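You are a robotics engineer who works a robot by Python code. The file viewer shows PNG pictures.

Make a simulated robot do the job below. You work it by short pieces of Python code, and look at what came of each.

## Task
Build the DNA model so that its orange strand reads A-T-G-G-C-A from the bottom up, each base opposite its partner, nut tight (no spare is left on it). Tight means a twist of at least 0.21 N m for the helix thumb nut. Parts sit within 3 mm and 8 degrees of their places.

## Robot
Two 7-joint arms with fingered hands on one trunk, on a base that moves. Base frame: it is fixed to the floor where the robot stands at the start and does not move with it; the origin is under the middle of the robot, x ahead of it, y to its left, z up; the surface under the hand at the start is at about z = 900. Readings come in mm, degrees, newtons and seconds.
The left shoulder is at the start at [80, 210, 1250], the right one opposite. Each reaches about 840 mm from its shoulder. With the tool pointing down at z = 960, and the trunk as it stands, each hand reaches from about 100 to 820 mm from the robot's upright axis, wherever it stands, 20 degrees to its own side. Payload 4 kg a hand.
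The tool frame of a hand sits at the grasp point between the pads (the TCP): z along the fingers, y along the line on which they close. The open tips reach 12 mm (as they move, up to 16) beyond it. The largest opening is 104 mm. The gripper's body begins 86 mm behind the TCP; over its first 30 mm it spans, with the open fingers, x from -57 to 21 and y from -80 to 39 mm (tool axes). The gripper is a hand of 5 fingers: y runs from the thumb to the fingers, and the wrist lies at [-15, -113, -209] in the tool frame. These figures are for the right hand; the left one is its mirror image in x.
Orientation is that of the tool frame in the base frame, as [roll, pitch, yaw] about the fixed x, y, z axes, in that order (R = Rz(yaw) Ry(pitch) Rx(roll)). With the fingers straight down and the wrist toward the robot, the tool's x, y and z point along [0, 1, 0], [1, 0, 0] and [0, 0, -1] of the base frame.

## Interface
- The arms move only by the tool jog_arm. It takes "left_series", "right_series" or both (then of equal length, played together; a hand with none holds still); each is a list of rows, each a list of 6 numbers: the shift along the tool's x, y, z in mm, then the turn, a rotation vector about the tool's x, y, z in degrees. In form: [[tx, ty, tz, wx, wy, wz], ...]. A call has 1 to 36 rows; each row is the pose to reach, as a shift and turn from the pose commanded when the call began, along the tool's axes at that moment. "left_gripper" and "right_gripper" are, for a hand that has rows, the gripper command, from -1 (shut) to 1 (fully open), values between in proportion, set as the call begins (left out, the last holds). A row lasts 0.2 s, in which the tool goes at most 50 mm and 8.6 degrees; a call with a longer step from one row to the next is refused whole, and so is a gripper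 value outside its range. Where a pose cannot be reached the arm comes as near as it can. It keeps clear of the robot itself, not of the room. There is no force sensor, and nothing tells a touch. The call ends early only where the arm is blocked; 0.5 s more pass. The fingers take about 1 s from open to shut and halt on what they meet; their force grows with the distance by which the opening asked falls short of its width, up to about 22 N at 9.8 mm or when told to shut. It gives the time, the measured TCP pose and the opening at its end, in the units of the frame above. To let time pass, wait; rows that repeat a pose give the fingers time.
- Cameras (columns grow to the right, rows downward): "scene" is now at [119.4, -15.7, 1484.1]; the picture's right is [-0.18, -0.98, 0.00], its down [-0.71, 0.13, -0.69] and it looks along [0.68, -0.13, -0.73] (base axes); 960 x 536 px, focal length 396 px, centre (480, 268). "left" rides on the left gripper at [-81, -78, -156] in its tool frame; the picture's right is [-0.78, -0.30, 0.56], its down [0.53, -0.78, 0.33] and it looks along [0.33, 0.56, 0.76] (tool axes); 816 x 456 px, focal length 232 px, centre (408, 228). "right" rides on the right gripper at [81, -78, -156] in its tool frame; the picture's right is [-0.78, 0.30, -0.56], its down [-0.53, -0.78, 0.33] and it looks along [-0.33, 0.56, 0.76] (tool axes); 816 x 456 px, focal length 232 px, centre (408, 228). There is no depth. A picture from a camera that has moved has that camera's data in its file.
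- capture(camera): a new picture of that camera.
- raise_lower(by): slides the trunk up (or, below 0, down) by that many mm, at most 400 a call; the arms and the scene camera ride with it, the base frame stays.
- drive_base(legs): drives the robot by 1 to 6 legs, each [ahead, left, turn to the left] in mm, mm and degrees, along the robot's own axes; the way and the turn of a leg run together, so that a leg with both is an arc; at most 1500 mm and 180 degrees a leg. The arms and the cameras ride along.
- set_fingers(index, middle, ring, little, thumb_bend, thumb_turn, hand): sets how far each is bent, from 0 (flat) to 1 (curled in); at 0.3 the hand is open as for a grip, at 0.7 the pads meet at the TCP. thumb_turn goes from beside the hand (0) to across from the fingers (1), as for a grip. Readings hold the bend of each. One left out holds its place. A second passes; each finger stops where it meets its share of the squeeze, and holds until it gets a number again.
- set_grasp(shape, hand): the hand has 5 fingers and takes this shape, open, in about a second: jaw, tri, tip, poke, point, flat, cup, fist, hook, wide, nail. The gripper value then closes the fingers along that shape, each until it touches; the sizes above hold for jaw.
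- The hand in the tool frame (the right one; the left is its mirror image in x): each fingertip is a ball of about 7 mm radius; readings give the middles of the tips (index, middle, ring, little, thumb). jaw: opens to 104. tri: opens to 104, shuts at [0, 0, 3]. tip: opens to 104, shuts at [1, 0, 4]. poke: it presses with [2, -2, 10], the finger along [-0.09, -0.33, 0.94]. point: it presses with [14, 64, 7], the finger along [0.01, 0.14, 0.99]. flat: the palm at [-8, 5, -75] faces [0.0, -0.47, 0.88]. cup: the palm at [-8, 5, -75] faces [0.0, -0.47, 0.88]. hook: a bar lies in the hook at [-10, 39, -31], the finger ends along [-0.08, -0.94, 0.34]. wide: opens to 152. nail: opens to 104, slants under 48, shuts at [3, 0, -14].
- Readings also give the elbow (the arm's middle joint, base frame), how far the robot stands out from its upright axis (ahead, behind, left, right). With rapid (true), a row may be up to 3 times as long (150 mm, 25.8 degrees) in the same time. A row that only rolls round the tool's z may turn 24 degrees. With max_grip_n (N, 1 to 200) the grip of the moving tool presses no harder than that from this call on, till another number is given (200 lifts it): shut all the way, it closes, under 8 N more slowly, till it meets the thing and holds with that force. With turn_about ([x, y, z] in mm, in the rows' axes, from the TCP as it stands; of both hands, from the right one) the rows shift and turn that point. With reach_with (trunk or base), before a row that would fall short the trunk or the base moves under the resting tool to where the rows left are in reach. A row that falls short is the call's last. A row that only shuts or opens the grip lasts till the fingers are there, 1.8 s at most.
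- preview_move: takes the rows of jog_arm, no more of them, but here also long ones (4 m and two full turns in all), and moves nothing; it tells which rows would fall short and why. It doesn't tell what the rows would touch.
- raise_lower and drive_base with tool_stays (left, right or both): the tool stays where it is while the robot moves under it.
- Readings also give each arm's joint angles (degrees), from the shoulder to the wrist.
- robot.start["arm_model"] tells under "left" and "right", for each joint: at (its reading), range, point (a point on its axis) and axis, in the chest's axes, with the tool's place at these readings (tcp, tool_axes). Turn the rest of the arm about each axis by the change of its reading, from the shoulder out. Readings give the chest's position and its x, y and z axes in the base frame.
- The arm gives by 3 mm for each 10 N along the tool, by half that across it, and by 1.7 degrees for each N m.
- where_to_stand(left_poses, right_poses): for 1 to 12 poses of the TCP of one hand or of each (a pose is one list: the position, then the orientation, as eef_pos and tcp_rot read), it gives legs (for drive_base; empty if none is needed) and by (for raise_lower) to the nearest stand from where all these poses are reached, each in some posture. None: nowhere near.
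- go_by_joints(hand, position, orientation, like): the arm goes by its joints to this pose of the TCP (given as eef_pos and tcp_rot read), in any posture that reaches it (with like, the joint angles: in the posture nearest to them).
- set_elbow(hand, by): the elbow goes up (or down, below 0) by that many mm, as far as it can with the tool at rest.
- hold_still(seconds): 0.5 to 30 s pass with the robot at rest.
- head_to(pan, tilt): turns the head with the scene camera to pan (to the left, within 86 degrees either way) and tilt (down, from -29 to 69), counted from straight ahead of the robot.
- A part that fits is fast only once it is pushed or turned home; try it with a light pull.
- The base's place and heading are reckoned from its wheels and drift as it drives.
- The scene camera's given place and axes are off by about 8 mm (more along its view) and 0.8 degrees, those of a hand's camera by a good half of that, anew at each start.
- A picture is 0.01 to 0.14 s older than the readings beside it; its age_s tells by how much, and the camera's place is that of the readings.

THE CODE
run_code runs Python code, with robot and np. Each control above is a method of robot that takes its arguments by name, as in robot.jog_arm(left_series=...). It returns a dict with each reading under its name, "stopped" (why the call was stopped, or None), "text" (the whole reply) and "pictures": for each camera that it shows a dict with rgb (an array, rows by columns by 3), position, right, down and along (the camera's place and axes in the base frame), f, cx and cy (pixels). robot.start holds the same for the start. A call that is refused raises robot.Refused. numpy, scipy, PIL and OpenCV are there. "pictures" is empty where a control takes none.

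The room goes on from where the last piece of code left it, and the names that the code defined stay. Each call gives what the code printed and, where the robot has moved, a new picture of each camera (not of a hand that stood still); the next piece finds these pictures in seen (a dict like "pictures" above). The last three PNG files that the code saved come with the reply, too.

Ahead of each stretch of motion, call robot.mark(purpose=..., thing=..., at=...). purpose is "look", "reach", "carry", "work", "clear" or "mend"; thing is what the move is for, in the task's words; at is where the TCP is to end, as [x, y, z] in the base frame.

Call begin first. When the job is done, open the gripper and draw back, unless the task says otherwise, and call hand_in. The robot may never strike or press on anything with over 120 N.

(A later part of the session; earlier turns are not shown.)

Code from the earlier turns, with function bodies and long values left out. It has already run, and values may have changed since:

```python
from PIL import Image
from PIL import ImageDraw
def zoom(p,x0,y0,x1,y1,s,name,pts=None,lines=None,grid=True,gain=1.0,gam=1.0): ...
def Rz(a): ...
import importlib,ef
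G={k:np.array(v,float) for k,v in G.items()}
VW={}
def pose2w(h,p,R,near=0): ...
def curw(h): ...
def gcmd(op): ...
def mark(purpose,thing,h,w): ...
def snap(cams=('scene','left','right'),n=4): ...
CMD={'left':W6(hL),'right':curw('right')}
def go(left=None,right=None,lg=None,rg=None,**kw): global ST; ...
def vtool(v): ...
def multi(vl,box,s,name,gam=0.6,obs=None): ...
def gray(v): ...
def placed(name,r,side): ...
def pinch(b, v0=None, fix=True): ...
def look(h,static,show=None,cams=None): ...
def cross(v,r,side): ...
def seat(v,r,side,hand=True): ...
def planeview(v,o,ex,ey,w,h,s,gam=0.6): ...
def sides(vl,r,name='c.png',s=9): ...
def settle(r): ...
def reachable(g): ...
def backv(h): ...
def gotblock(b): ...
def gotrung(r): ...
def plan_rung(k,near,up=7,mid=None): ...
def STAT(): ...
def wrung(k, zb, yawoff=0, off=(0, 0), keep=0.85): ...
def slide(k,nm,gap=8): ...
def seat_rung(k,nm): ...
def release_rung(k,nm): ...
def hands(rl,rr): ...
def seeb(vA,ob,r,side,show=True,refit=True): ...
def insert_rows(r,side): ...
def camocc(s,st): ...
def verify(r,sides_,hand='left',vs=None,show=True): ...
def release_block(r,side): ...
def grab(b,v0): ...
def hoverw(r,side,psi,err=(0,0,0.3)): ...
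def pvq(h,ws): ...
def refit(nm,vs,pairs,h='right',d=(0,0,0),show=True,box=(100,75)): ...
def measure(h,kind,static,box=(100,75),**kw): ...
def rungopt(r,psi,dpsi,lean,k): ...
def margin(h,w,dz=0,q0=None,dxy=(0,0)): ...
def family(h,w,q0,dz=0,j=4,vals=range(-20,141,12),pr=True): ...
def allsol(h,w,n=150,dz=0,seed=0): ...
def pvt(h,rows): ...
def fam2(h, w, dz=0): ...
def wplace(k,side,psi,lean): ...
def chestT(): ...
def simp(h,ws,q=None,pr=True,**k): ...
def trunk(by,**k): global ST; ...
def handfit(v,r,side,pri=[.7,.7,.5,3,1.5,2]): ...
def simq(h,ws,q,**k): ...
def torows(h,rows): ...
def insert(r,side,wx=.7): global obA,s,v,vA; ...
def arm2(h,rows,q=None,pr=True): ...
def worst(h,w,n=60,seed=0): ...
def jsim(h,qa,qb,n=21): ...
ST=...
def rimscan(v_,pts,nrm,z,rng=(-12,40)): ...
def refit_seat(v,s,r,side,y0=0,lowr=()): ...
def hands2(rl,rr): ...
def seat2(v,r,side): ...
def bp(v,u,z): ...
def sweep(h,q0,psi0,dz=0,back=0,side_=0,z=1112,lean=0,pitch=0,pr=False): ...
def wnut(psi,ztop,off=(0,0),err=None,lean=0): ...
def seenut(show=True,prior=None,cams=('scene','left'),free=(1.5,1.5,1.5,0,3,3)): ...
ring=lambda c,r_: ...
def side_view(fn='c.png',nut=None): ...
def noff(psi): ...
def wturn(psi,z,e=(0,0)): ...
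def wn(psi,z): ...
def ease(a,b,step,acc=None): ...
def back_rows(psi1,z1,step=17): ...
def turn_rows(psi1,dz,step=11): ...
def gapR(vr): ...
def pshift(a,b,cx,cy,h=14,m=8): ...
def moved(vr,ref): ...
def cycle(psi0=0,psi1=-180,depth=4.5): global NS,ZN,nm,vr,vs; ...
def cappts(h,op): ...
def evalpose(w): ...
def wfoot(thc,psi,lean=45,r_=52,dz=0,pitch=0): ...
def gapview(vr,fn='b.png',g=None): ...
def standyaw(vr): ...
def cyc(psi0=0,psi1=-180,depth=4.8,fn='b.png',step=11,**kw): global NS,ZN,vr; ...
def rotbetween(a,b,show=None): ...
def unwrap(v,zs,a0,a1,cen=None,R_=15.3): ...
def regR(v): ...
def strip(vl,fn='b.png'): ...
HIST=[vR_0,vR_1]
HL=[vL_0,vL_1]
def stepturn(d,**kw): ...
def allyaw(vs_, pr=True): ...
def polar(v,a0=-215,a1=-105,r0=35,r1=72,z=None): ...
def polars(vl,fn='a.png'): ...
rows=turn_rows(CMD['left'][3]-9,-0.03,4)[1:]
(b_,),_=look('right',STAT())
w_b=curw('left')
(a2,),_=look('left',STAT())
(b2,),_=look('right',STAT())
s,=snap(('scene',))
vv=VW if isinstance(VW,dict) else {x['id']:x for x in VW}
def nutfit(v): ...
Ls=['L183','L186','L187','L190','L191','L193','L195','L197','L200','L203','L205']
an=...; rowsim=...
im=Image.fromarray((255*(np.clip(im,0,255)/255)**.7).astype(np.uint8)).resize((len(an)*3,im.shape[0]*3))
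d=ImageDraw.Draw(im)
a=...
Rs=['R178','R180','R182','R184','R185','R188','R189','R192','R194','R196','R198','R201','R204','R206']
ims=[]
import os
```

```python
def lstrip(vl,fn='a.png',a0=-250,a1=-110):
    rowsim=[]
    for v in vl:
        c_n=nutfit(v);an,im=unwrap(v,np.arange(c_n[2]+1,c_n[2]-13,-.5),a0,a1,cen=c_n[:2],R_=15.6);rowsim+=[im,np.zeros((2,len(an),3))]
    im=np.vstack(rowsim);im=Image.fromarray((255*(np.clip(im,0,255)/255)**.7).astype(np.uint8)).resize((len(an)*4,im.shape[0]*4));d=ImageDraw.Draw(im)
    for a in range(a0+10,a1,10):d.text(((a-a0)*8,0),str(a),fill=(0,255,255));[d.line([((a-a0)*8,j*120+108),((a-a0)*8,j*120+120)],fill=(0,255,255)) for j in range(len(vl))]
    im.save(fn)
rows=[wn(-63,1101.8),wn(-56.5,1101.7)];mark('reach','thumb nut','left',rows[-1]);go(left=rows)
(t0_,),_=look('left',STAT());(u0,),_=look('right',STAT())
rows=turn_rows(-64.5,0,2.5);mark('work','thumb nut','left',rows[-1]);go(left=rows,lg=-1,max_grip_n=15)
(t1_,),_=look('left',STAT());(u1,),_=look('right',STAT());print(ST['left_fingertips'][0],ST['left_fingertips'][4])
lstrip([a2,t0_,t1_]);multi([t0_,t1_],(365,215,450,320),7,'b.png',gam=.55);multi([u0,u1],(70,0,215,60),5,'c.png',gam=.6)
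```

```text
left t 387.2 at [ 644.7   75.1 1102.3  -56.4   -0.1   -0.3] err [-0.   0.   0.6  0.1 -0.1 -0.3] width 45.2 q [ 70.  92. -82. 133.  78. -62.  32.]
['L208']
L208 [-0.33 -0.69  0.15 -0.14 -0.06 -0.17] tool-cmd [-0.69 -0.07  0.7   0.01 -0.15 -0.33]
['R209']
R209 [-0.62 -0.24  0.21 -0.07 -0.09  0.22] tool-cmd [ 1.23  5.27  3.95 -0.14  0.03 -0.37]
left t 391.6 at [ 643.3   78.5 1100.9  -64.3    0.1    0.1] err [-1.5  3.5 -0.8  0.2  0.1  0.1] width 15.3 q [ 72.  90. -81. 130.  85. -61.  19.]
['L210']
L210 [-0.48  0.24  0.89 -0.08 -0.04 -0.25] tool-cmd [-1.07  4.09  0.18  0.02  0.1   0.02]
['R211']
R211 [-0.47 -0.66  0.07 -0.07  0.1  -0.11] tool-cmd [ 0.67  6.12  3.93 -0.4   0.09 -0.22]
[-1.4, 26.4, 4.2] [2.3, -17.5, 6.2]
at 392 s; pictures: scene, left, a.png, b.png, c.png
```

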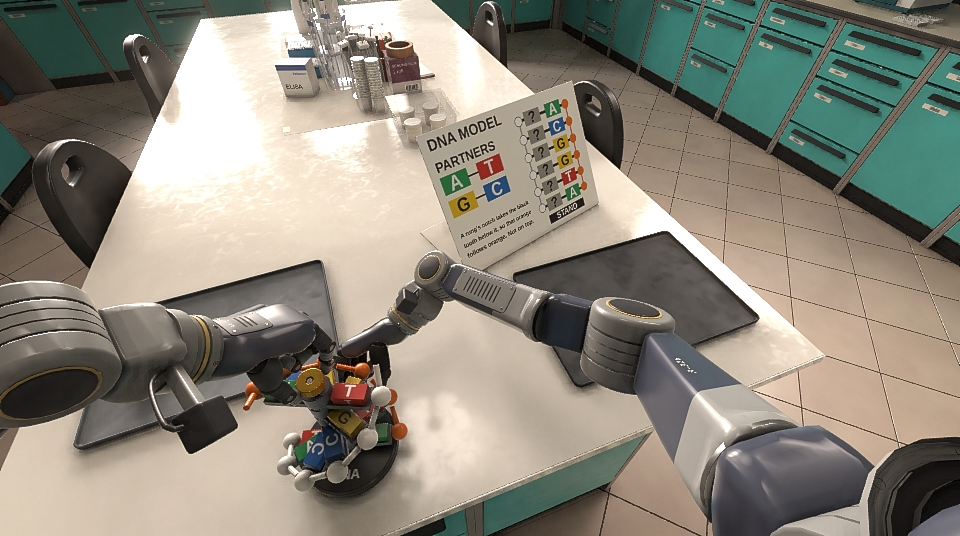

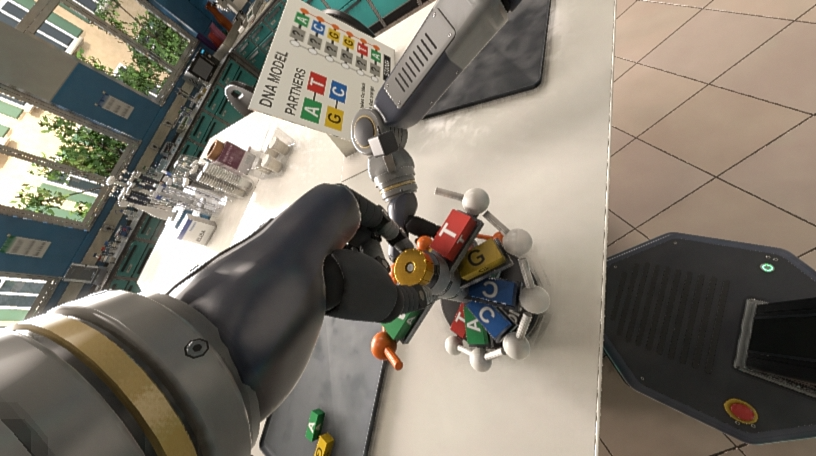

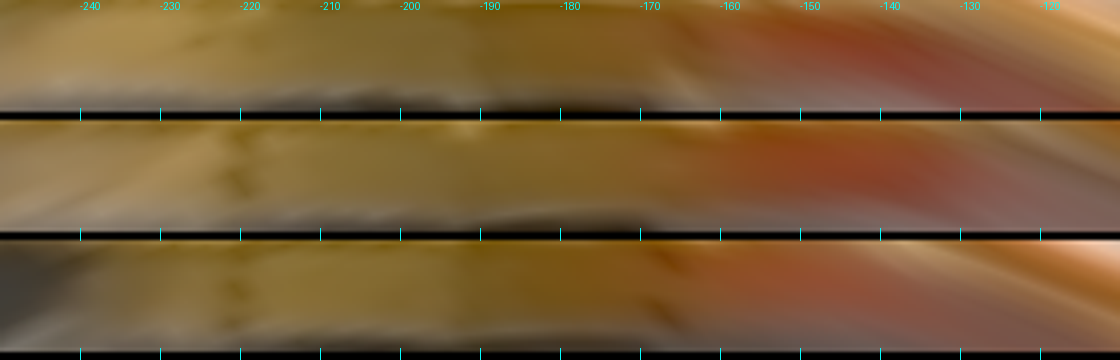

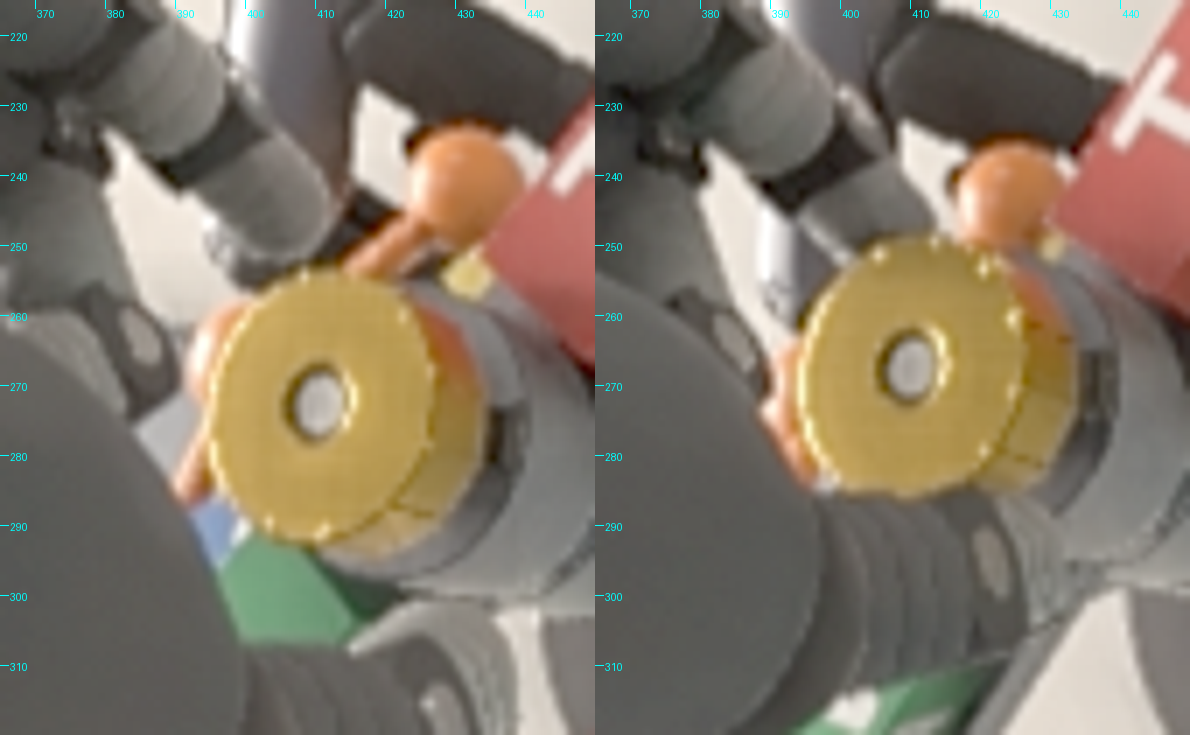

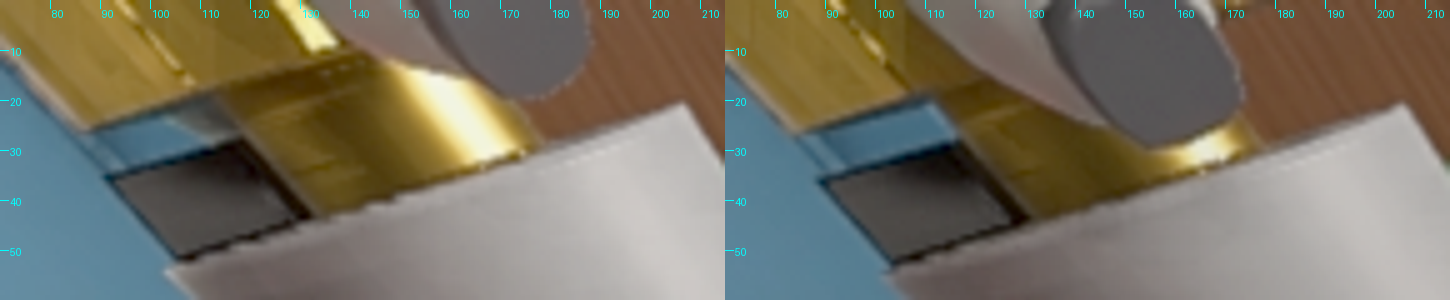

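```python
print(ST['left_bend']);zoom(t1_,330,190,480,350,6,'c.png',gam=.5)
s1,=snap(('scene',));w_b=curw('left')
mark('clear','thumb nut','left',CMD['left']);go(left=[CMD['left']],lg=gcmd(46))
(t2_,),_=look('left',STAT());(u2,),_=look('right',STAT());rotbetween(t1_,t2_);print(curw('left')-w_b)
s,=snap(('scene',));camocc(s,s['st']);y=allyaw([s,t2_,u2])
lstrip([t0_,t1_,t2_]);multi([s1,s],(260,340,360,430),7,'b.png',gam=.55)
```

```text
[0.55, 0.94, 0.95, 0.96, 0.69, 1.0]
['S212']
left t 392.4 at [ 643.8   75.7 1103.3  -64.4    0.3   -0.2] err [-1.   0.6  1.6  0.1  0.3 -0.2] width 44.0 q [ 72.  90. -82. 130.  85. -61.  19.]
['L213']
L213 [ 1.04  0.16 -0.33  0.11 -0.08 -0.3 ] tool-cmd [-0.51  0.15  0.32 -0.19  0.18 -0.13]
['R214']
R214 [-1.55  0.46 -0.32 -0.03  0.07 -0.07] tool-cmd [ 0.57  5.7   3.96 -0.37  0.14 -0.36]
features 254 resid px 0.1 turn about base x,y,z [-0.36 -0.02 -0.16] twist N m 0.093
[ 0.5  -2.82  2.4  -0.1   0.2  -0.3 ]
['S215']
yaw off nominal [-2.  -5.2 -4.3 -4.6 -6.1 -7.8] height [ 0.1  0.2  0.1  0.1 -0.1 -0.4] n [array([-0.29,  0.15,  1.06,  0.01,  0.03, -0.01]), array([ 1.11, -0.  , -0.29,  0.03,  0.03,  0.  ]), array([-1.13,  0.23, -0.14, -0.15, -0.07,  0.06])]
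at 392 s; pictures: scene, left, c.png, a.png, b.png
```

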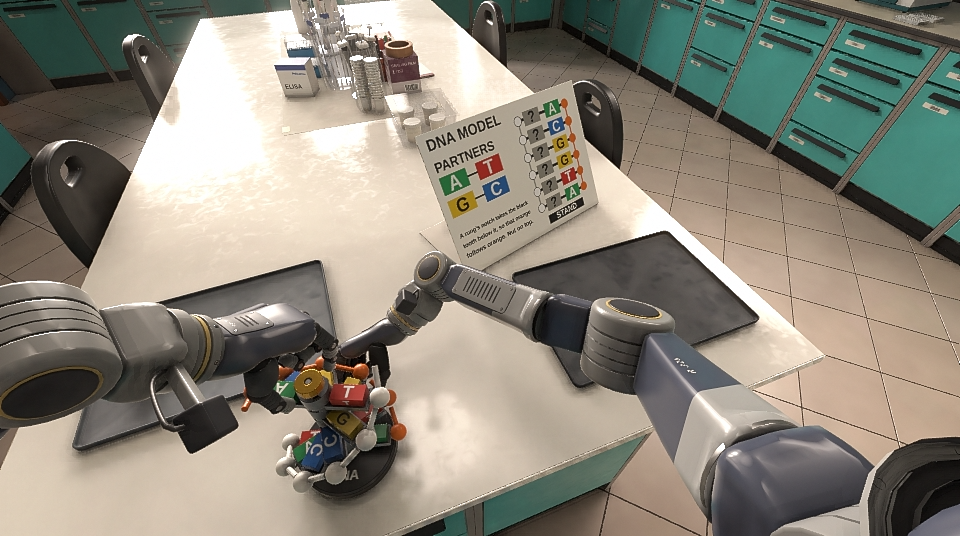

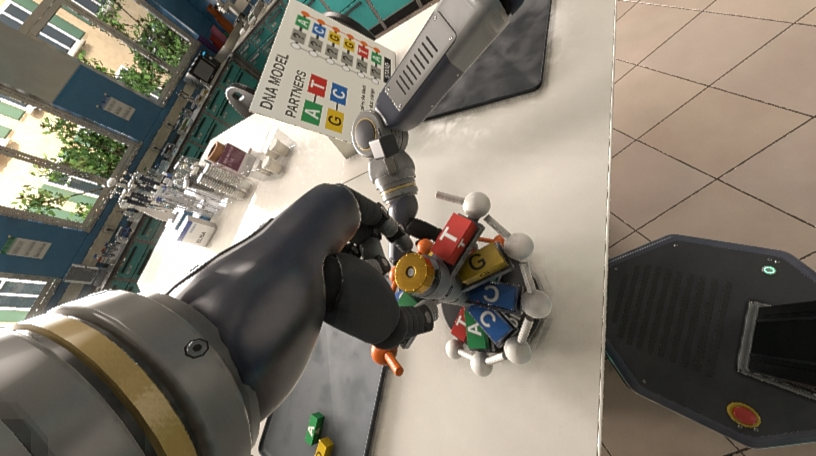

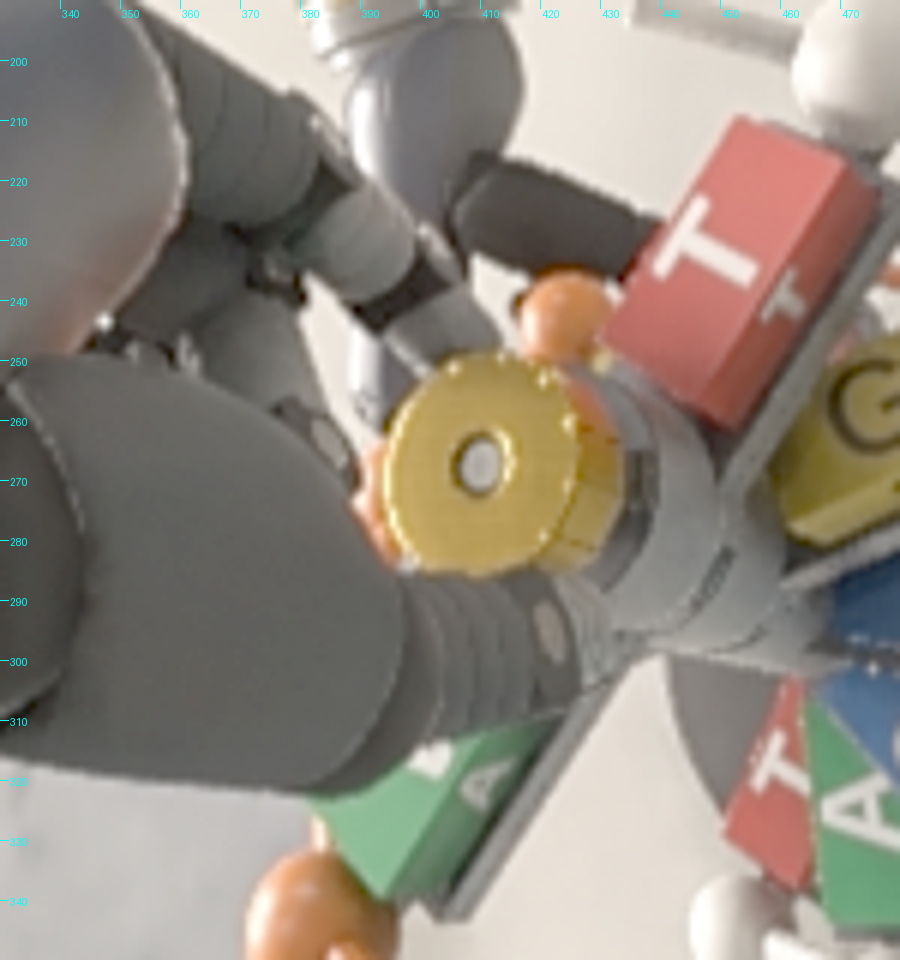

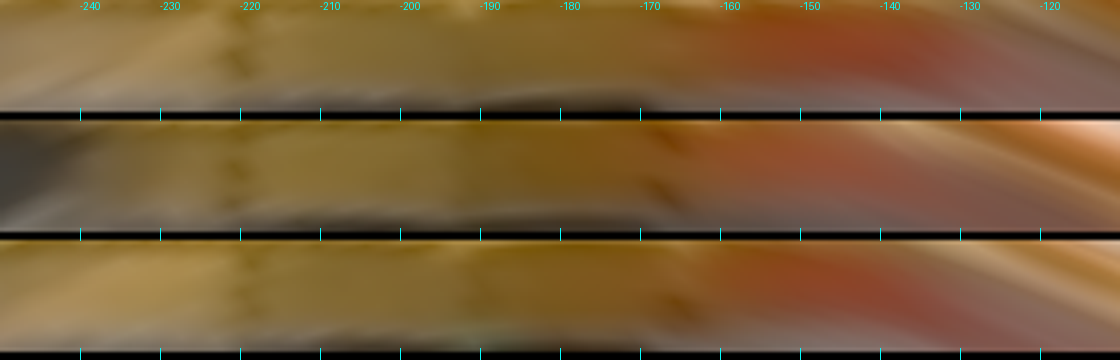

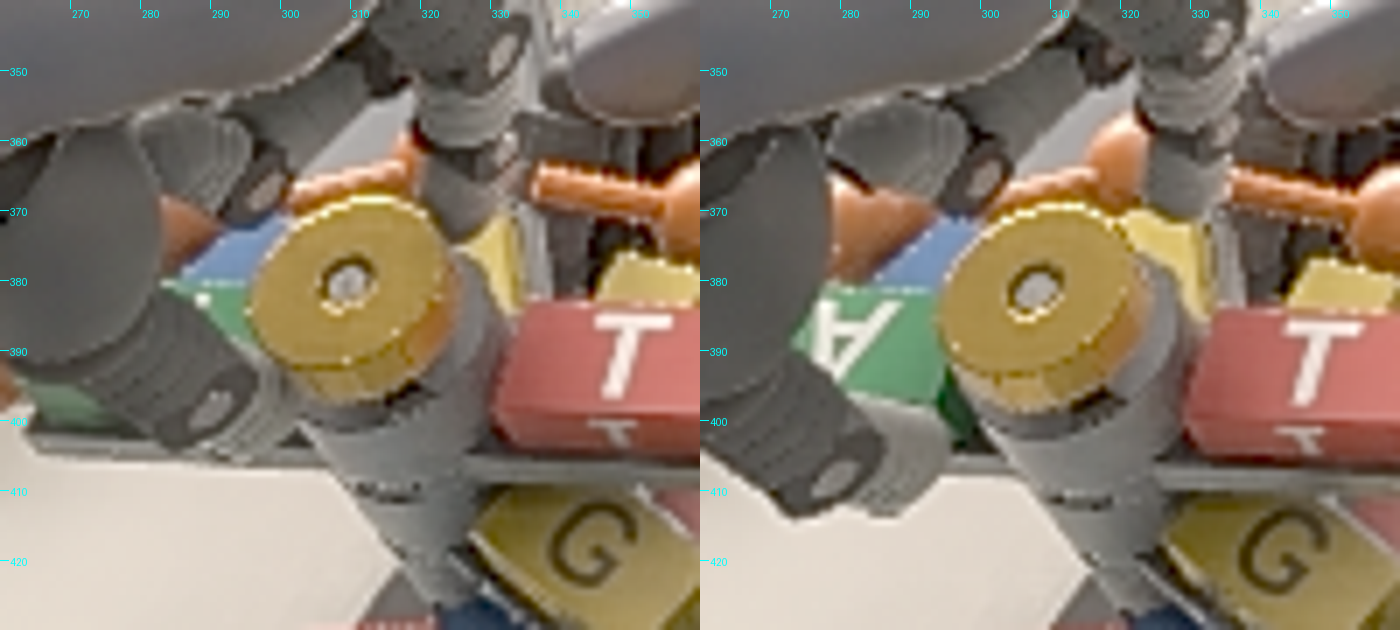

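```python
rows=[wn(-58,1102.3),wn(-46,1102.3),wn(-33,1102.3),wn(-25,1102.3)];mark('reach','thumb nut','left',rows[-1]);go(left=rows)
(t0_,),_=look('left',STAT());(u0,),_=look('right',STAT());c_n=nutfit(t0_);print('grip off nut',(pose2w('left',*vtool(t0_),-25)[:3]-c_n).round(1))
mark('work','thumb nut','left',CMD['left']);go(left=[CMD['left']],lg=gcmd(16),max_grip_n=200)
(t1_,),_=look('left',STAT());(u1,),_=look('right',STAT());print(ST['left_fingertips'][0],ST['left_fingertips'][4],ST['left_bend']);rotbetween(t1_,t0_)
multi([t0_,t1_],(365,215,450,320),7,'b.png',gam=.55);multi([u0,u1],(70,0,215,60),5,'c.png',gam=.6)
```

```text
left t 393.6 at [ 644.3   74.6 1102.1  -25.     0.5   -0.1] err [-0.4 -0.3 -0.2  0.   0.5 -0.1] width 44.4 q [ 57. 100. -82. 137.  66. -81.  82.]
['L216']
L216 [ 0.18  0.23  0.57 -0.07  0.07 -0.71] tool-cmd [-0.04  1.    0.25 -0.69  0.38 -0.04]
['R217']
R217 [-0.98  0.35 -0.13 -0.18 -0.06  0.06] tool-cmd [ 1.07  5.5   4.1  -0.2  -0.01 -0.36]
grip off nut [ 0.3  0.5 -6.1]
left t 395.1 at [ 643.3   75.9 1103.   -25.3    0.3    0.1] err [-1.4  1.   0.7 -0.3  0.3  0.1] width 22.8 q [ 57. 100. -82. 137.  66. -81.  81.]
['L218']
L218 [ 0.25  0.3   0.54  0.01  0.1  -0.02] tool-cmd [-1.68  1.11  0.64 -0.22  0.41  0.17]
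['R219']
R219 [-0.86  0.23 -0.12 -0.16 -0.05  0.04] tool-cmd [ 0.91  5.45  4.14 -0.28 -0.09 -0.35]
[-1.1, 24.3, 5.2] [1.9, -20.4, 3.6] [0.56, 0.95, 0.95, 0.96, 0.62, 1.0]
features 168 resid px 0.07 turn about base x,y,z [ 0.02 -0.05 -0.78] twist N m 0.46
at 395 s; pictures: scene, left, b.png, c.png
```

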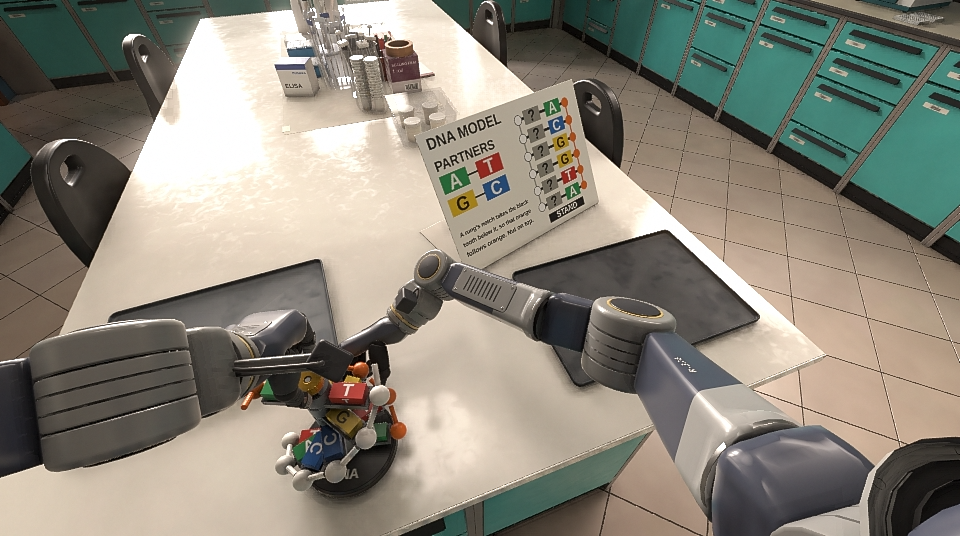

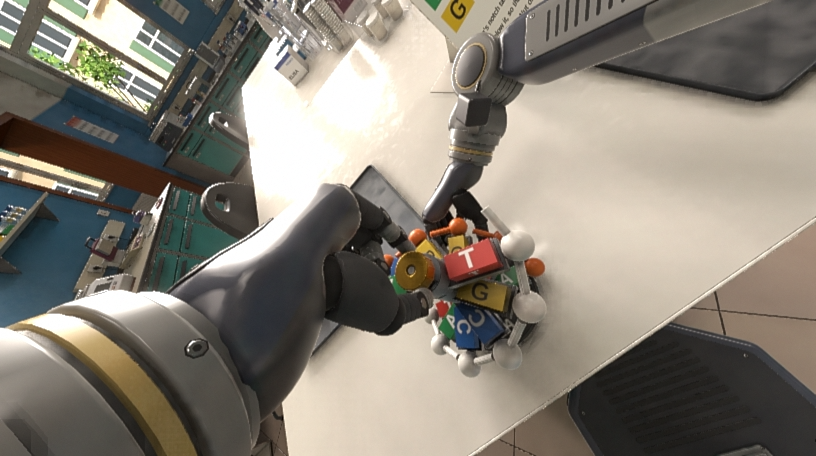

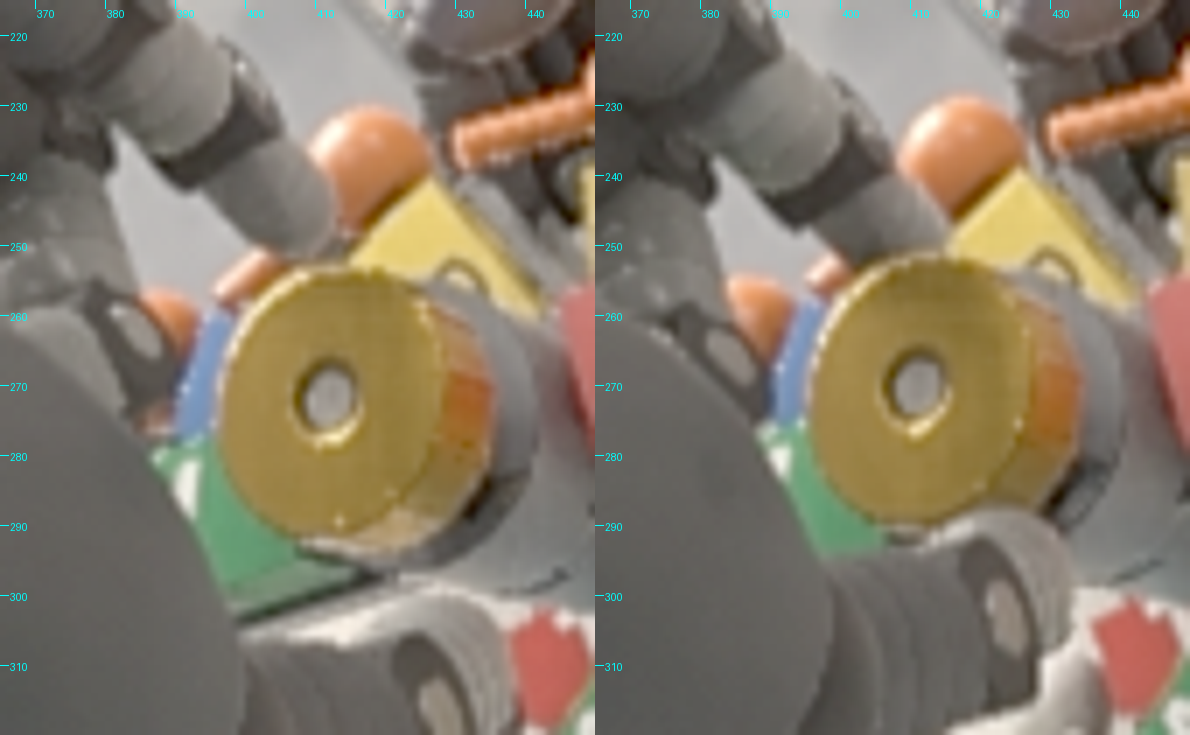

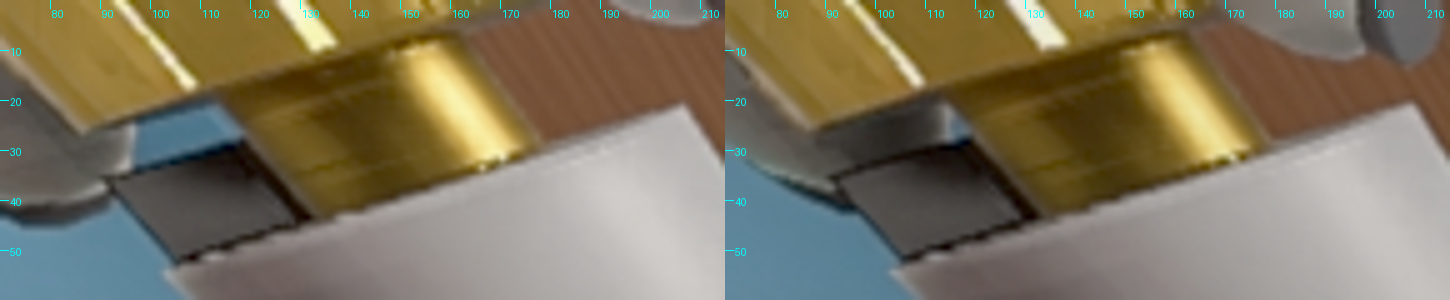

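```python
vv=VW if isinstance(VW,dict) else {x['id']:x for x in VW}
for a_,b2_ in[('L187','L186'),('L187','L216'),('L187','L218'),('L145','L147'),('L148','L150'),('L150','L152'),('L152','L154'),('L154','L156')]+[('L162',x) for x in('L166','L168','L170','L177','L179','L181','L183')]+[('L160','L164'),('L160','L172')]:
    print(a_,b2_,end=' ');rotbetween(vv[a_],vv[b2_])
(tn,)=snap(('left',));rotbetween(vv['L218'],tn)
p_=robot.capture(camera='left');print({k_:(x if k_!='rgb' else None) for k_,x in p_['pictures']['left'].items()},p_.get('t'))
```

```text
L187 L186 features 171 resid px 0.06 turn about base x,y,z [ 0.03 -0.09  0.31] twist N m -0.18
L187 L216 features 171 resid px 0.1 turn about base x,y,z [-0.3   0.14 -1.05] twist N m 0.618
L187 L218 features 208 resid px 0.09 turn about base x,y,z [-0.32  0.2  -0.26] twist N m 0.153
L145 L147 features 235 resid px 0.03 turn about base x,y,z [ 0.    0.01 -0.  ] twist N m 0.001
L148 L150 features 263 resid px 0.27 turn about base x,y,z [ 0.21  0.17 -0.  ] twist N m 0.002
L150 L152 features 258 resid px 0.15 turn about base x,y,z [0.07 0.02 0.02] twist N m -0.012
L152 L154 features 246 resid px 0.15 turn about base x,y,z [0.11 0.04 0.01] twist N m -0.009
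L154 L156 features 227 resid px 0.06 turn about base x,y,z [ 0.   -0.01 -0.01] twist N m 0.007
L162 L166 features 122 resid px 0.07 turn about base x,y,z [ 0.35 -0.14 -0.07] twist N m 0.04
L162 L168 features 122 resid px 0.06 turn about base x,y,z [ 0.3   0.13 -0.14] twist N m 0.084
L162 L170 features 125 resid px 0.08 turn about base x,y,z [0.36 0.11 0.11] twist N m -0.062
L162 L177 features 128 resid px 0.08 turn about base x,y,z [ 0.27  0.21 -0.3 ] twist N m 0.174
L162 L179 features 118 resid px 0.07 turn about base x,y,z [ 0.29  0.21 -0.21] twist N m 0.122
L162 L181 features 133 resid px 0.08 turn about base x,y,z [-0.06 -0.02 -0.1 ] twist N m 0.061
L162 L183 features 122 resid px 0.08 turn about base x,y,z [ 0.3   0.26 -0.36] twist N m 0.215
L160 L164 features 156 resid px 0.37 turn about base x,y,z [0.21 0.38 0.68] twist N m -0.401
L160 L172 features 142 resid px 0.3 turn about base x,y,z [0.36 0.22 0.4 ] twist N m -0.234
['L220']
features 231 resid px 0.01 turn about base x,y,z [0. 0. 0.] twist N m -0.0
{'position': array([ 538.6,   36.5, 1262.2]), 'right': array([-0.6 , -0.58, -0.55]), 'down': array([-0.48,  0.81, -0.33]), 'along': array([ 0.64,  0.06, -0.76]), 'f': 232.5, 'cx': 408.0, 'cy': 228.0, 'age_s': 0.133, 'rgb': None} None
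at 395 s; pictures: none, as the robot has not moved
```

```python
c=CMD['left'].copy();rows=turn_rows(-33,0,3)[1:];rows=rows+[rows[-1]]*3
mark('work','thumb nut','left',rows[-1]);go(left=rows)
(t2_,),_=look('left',STAT());(u2,),_=look('right',STAT());print(ST['left_fingertips'][0],ST['left_fingertips'][4],ST['left_bend'])
multi([t1_,t2_],(365,215,450,320),7,'b.png',gam=.55);multi([u1,u2],(70,0,215,60),5,'c.png',gam=.6);lstrip([t0_,t1_,t2_],a0=-220,a1=-90)
```

```text
left t 397.0 at [ 643.9   75.  1103.2  -32.9   -0.     0. ] err [-0.7 -0.1  0.9  0.1 -0.   0. ] width 22.7 q [ 61.  98. -82. 137.  67. -75.  70.]
['L221']
L221 [ 0.61  0.95  0.06 -0.07  0.14  0.  ] tool-cmd [-0.69  0.4   0.22 -0.04  0.07  0.09]
['R222']
R222 [-0.8   0.13 -0.2  -0.16 -0.05  0.04] tool-cmd [ 0.91  5.38  4.13 -0.24 -0.03 -0.39]
[-0.2, 20.6, 4.0] [-0.6, -20.8, 2.9] [0.58, 1.0, 1.0, 1.0, 0.62, 1.0]
at 397 s; pictures: scene, left, b.png, c.png, a.png
```

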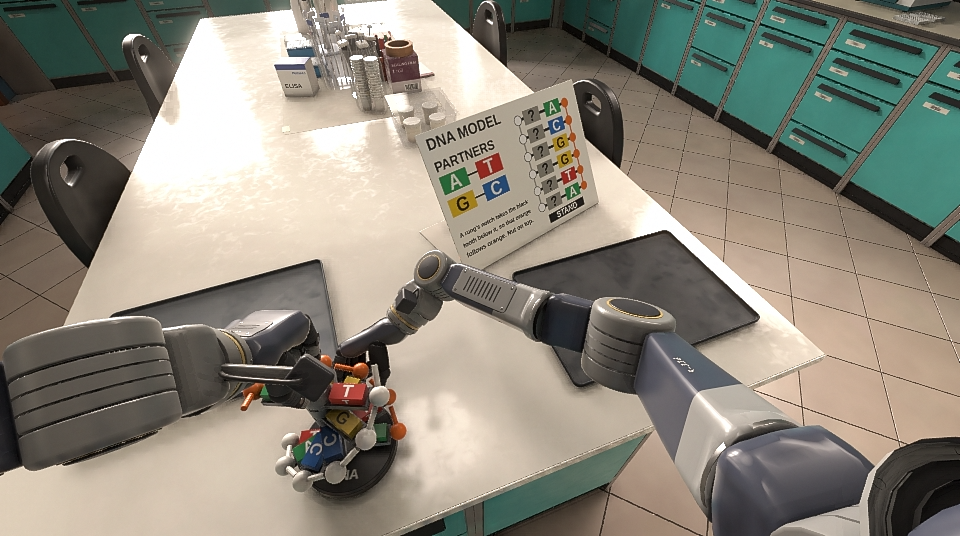

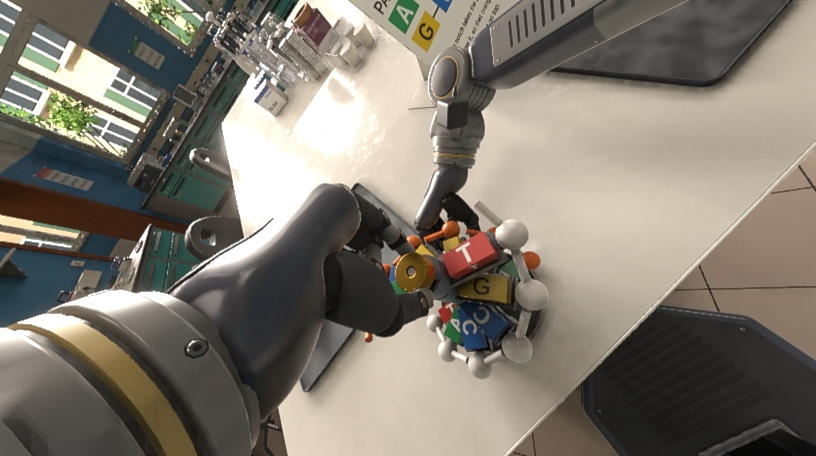

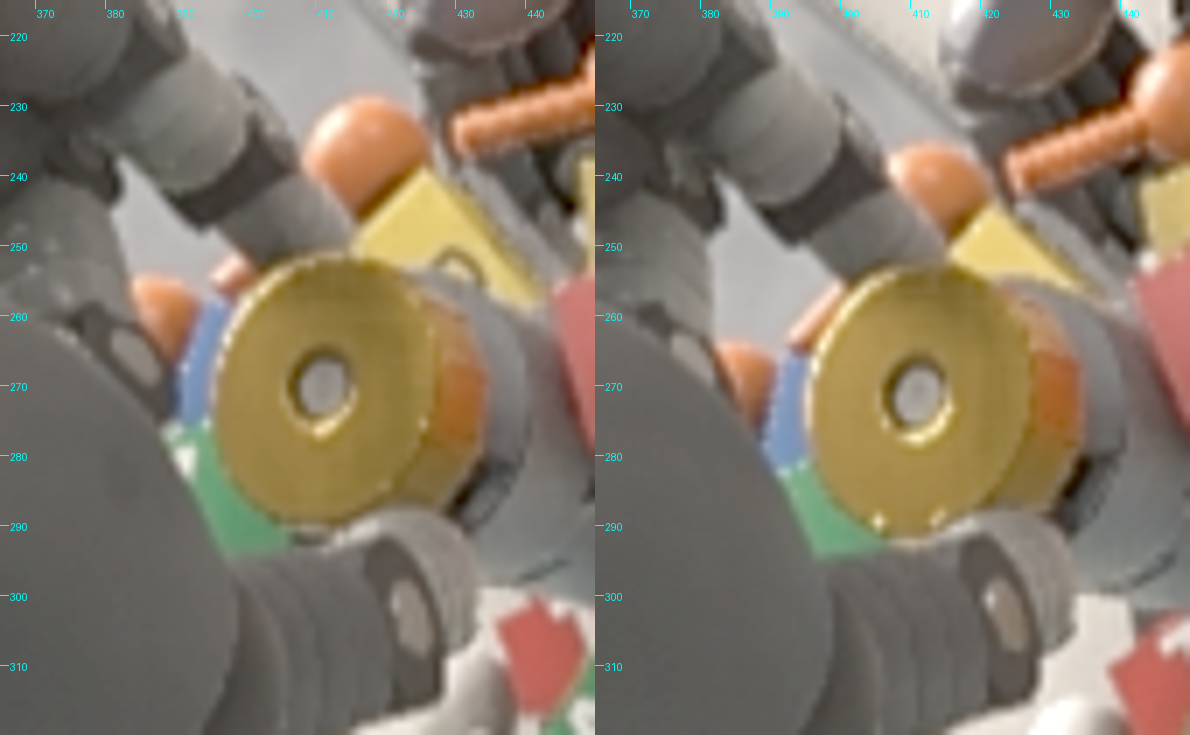

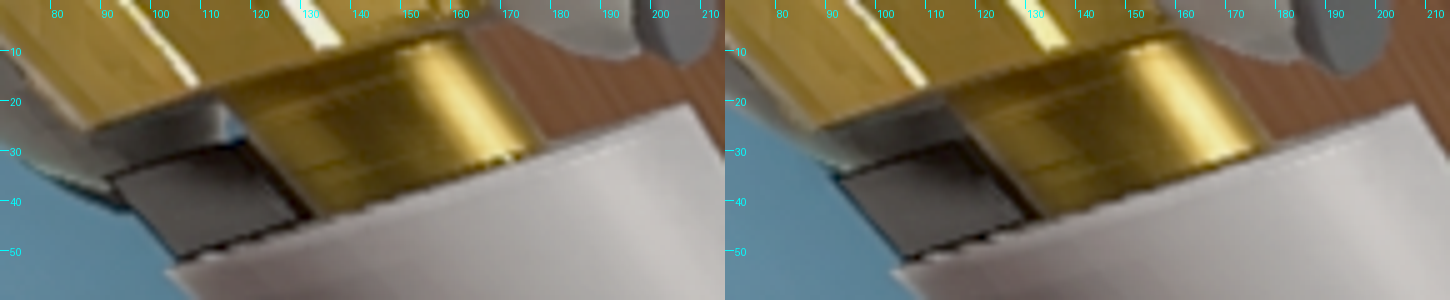

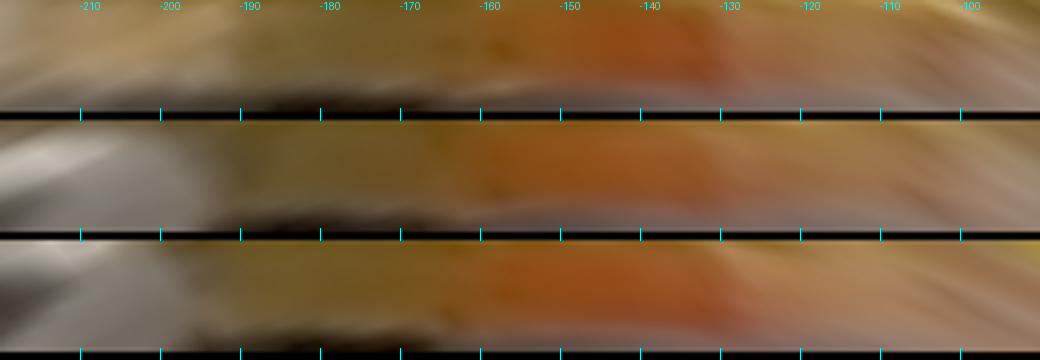

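```python
rows=turn_rows(-38,0,3)[1:];rows=rows+[rows[-1]]*3
mark('work','thumb nut','left',rows[-1]);go(left=rows)
(t3_,),_=look('left',STAT());(u3,),_=look('right',STAT());print(ST['left_fingertips'][0],ST['left_fingertips'][4],ST['left_bend'])
mark('clear','thumb nut','left',CMD['left']);go(left=[CMD['left']],lg=gcmd(46))
(t4_,),_=look('left',STAT());(u4,),_=look('right',STAT());rotbetween(t3_,t4_)
multi([t3_,t4_],(365,215,450,320),7,'b.png',gam=.55);multi([u2,u3,u4],(70,0,215,60),3,'c.png',gam=.6);lstrip([t2_,t3_,t4_],a0=-220,a1=-90)
```

```text
left t 398.7 at [ 645.2   76.6 1102.7  -37.8   -0.1   -0. ] err [ 0.5  1.5  0.4  0.2 -0.1 -0. ] width 24.1 q [ 64.  97. -82. 137.  68. -71.  63.]
['L223']
L223 [-0.    0.16  0.07 -0.03  0.06 -0.05] tool-cmd [-0.34  1.79  0.46  0.23 -0.05 -0.  ]
['R224']
R224 [-0.94  0.06 -0.28 -0.13 -0.06  0.04] tool-cmd [ 1.03  5.58  4.11 -0.23 -0.02 -0.35]
[-1.6, 22.6, 4.9] [-1.7, -19.8, 2.4] [0.58, 1.0, 1.0, 1.0, 0.62, 1.0]
left t 399.8 at [ 645.5   76.2 1102.9  -37.9   -0.1    0.1] err [ 0.8  1.1  0.6  0.1 -0.1  0.1] width 44.4 q [ 64.  97. -82. 136.  68. -71.  63.]
['L225']
L225 [ 0.12  0.4   0.08 -0.08  0.12  0.01] tool-cmd [0.12 1.55 0.73 0.17 0.02 0.06]
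['R226']
R226 [-0.77  0.18 -0.23 -0.15 -0.05  0.04] tool-cmd [ 0.96  5.47  4.11 -0.23 -0.03 -0.37]
features 217 resid px 0.05 turn about base x,y,z [-0.03  0.05 -0.07] twist N m 0.039
at 400 s; pictures: scene, left, b.png, c.png, a.png
```

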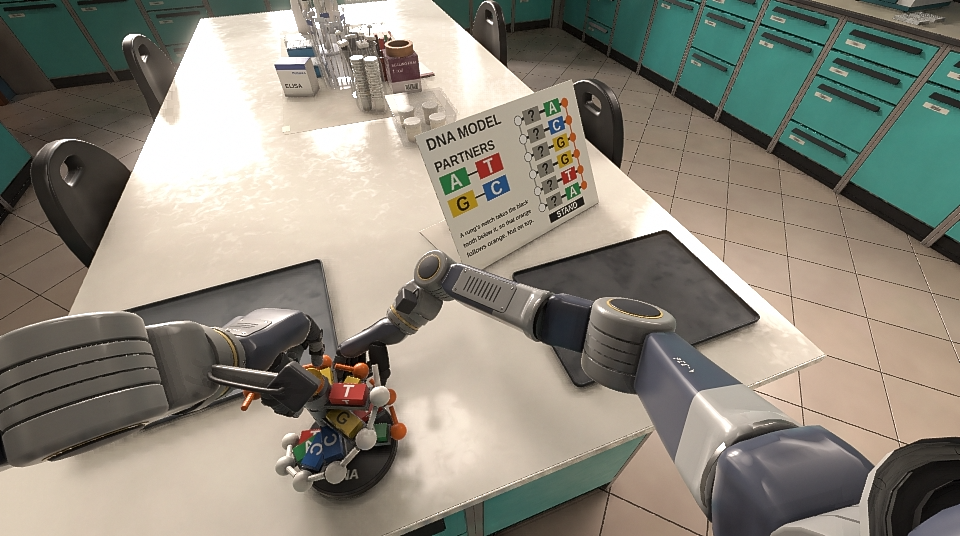

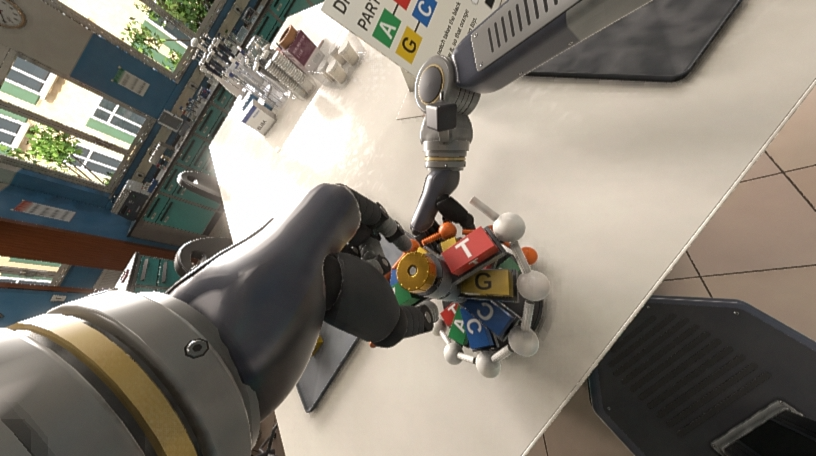

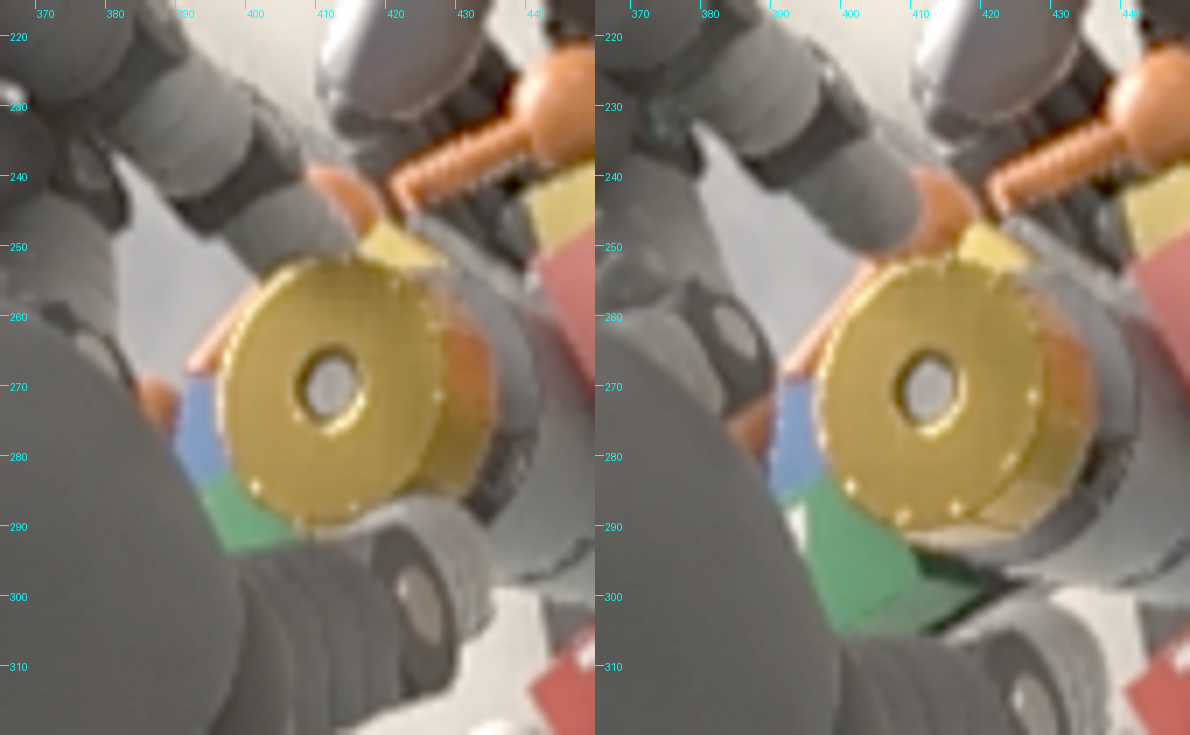

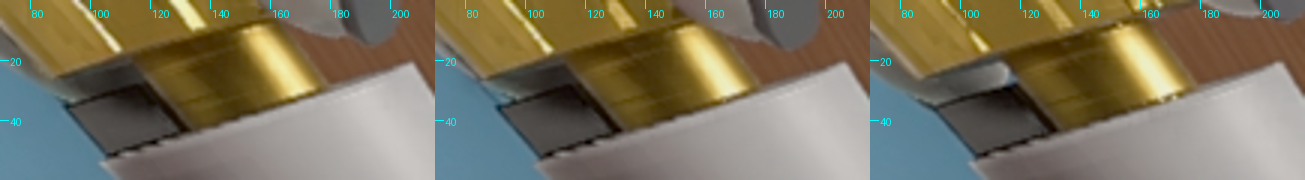

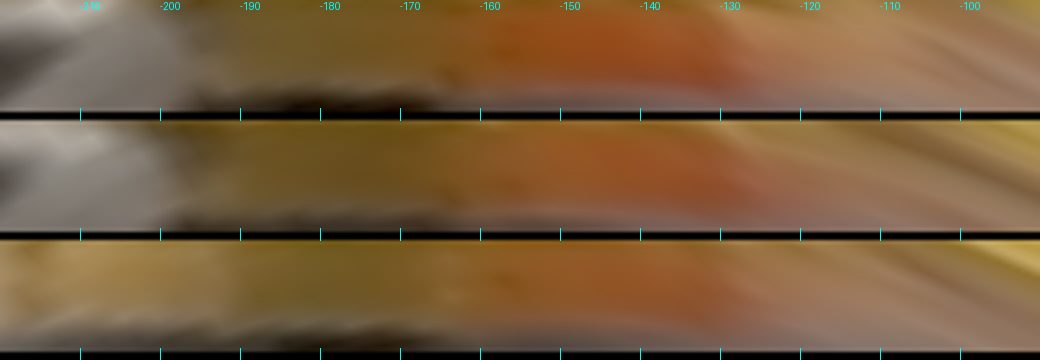

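```python
for i in ['L195','L197','L200','L203','L210','L218','L221','L223']:
    s_=(VW if isinstance(VW,dict) else {x['id']:x for x in VW})[i]['st'];print(i,s_['left_width'],s_['left_fingertips'][0],s_['left_fingertips'][4],s_['left_bend'])
def wy(psi,z,dy=0.8):return wn(psi,z)+np.r_[Rz(psi)@[dy,0,0],0,0,0]-[0,0.7,0,0,0,0]
rows=[wy(a,1102.2) for a in(-35,-30,-27,-26)];mark('reach','thumb nut','left',rows[-1]);go(left=rows)
(t0_,),_=look('left',STAT());c_n=nutfit(t0_);print('grip off nut (tool y, x, up)',(Rz(26)@(pose2w('left',*vtool(t0_),-25)[:3]-c_n)).round(1))
mark('work','thumb nut','left',CMD['left']);go(left=[CMD['left']],lg=-1,max_grip_n=12)
(t1_,),_=look('left',STAT());(u1,),_=look('right',STAT());print(ST['left_fingertips'][0],ST['left_fingertips'][4],ST['left_bend'])
multi([t0_,t1_],(365,215,450,320),7,'b.png',gam=.55)
```

```text
L195 22.5 [0.6, 17.6, 4.2] [-0.9, -21.4, 3.0] [0.6, 1.0, 1.0, 1.0, 0.59, 1.0]
L197 22.0 [0.6, 17.6, 4.2] [-0.9, -21.4, 3.0] [0.6, 1.0, 1.0, 1.0, 0.59, 1.0]
L200 19.5 [-0.8, 17.4, 4.6] [-0.1, -20.4, 3.7] [0.6, 1.0, 1.0, 1.0, 0.59, 1.0]
L203 17.0 [-0.8, 19.1, 5.2] [2.2, -22.8, 3.4] [0.59, 1.0, 1.0, 1.0, 0.58, 1.0]
L210 15.3 [-1.4, 26.4, 4.2] [2.3, -17.5, 6.2] [0.55, 0.94, 0.95, 0.96, 0.69, 1.0]
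L218 22.8 [-1.1, 24.3, 5.2] [1.9, -20.4, 3.6] [0.56, 0.95, 0.95, 0.96, 0.62, 1.0]
L221 22.7 [-0.2, 20.6, 4.0] [-0.6, -20.8, 2.9] [0.58, 1.0, 1.0, 1.0, 0.62, 1.0]
L223 24.1 [-1.6, 22.6, 4.9] [-1.7, -19.8, 2.4] [0.58, 1.0, 1.0, 1.0, 0.62, 1.0]
left t 400.9 at [ 644.7   74.5 1101.3  -26.    -0.3    0.2] err [-0.7  0.6 -0.9  0.  -0.3  0.2] width 45.6 q [ 56.  99. -83. 137.  65. -81.  80.]
['L227']
L227 [ 0.36  0.83  1.3  -0.19  0.2  -0.18] tool-cmd [-0.48  0.91  0.2  -0.14  0.15  0.12]
grip off nut (tool y, x, up) [ 0.8 -0.1 -6.2]
left t 403.2 at [ 644.1   75.9 1101.7  -26.2   -0.1    0.3] err [-1.3  2.  -0.5 -0.2 -0.1  0.3] width 24.2 q [ 57.  99. -83. 137.  65. -81.  80.]
['L228']
L228 [-0.2   0.21  0.09 -0.02  0.1  -0.01] tool-cmd [-1.66  1.99 -0.43 -0.15 -0.07  0.29]
['R229']
R229 [-0.77  0.21 -0.18 -0.16 -0.05  0.05] tool-cmd [ 0.96  5.48  4.11 -0.23 -0.05 -0.35]
[-0.7, 24.3, 4.5] [0.6, -21.2, 4.4] [0.56, 0.94, 0.95, 0.96, 0.62, 1.0]
at 404 s; pictures: scene, left, b.png
```

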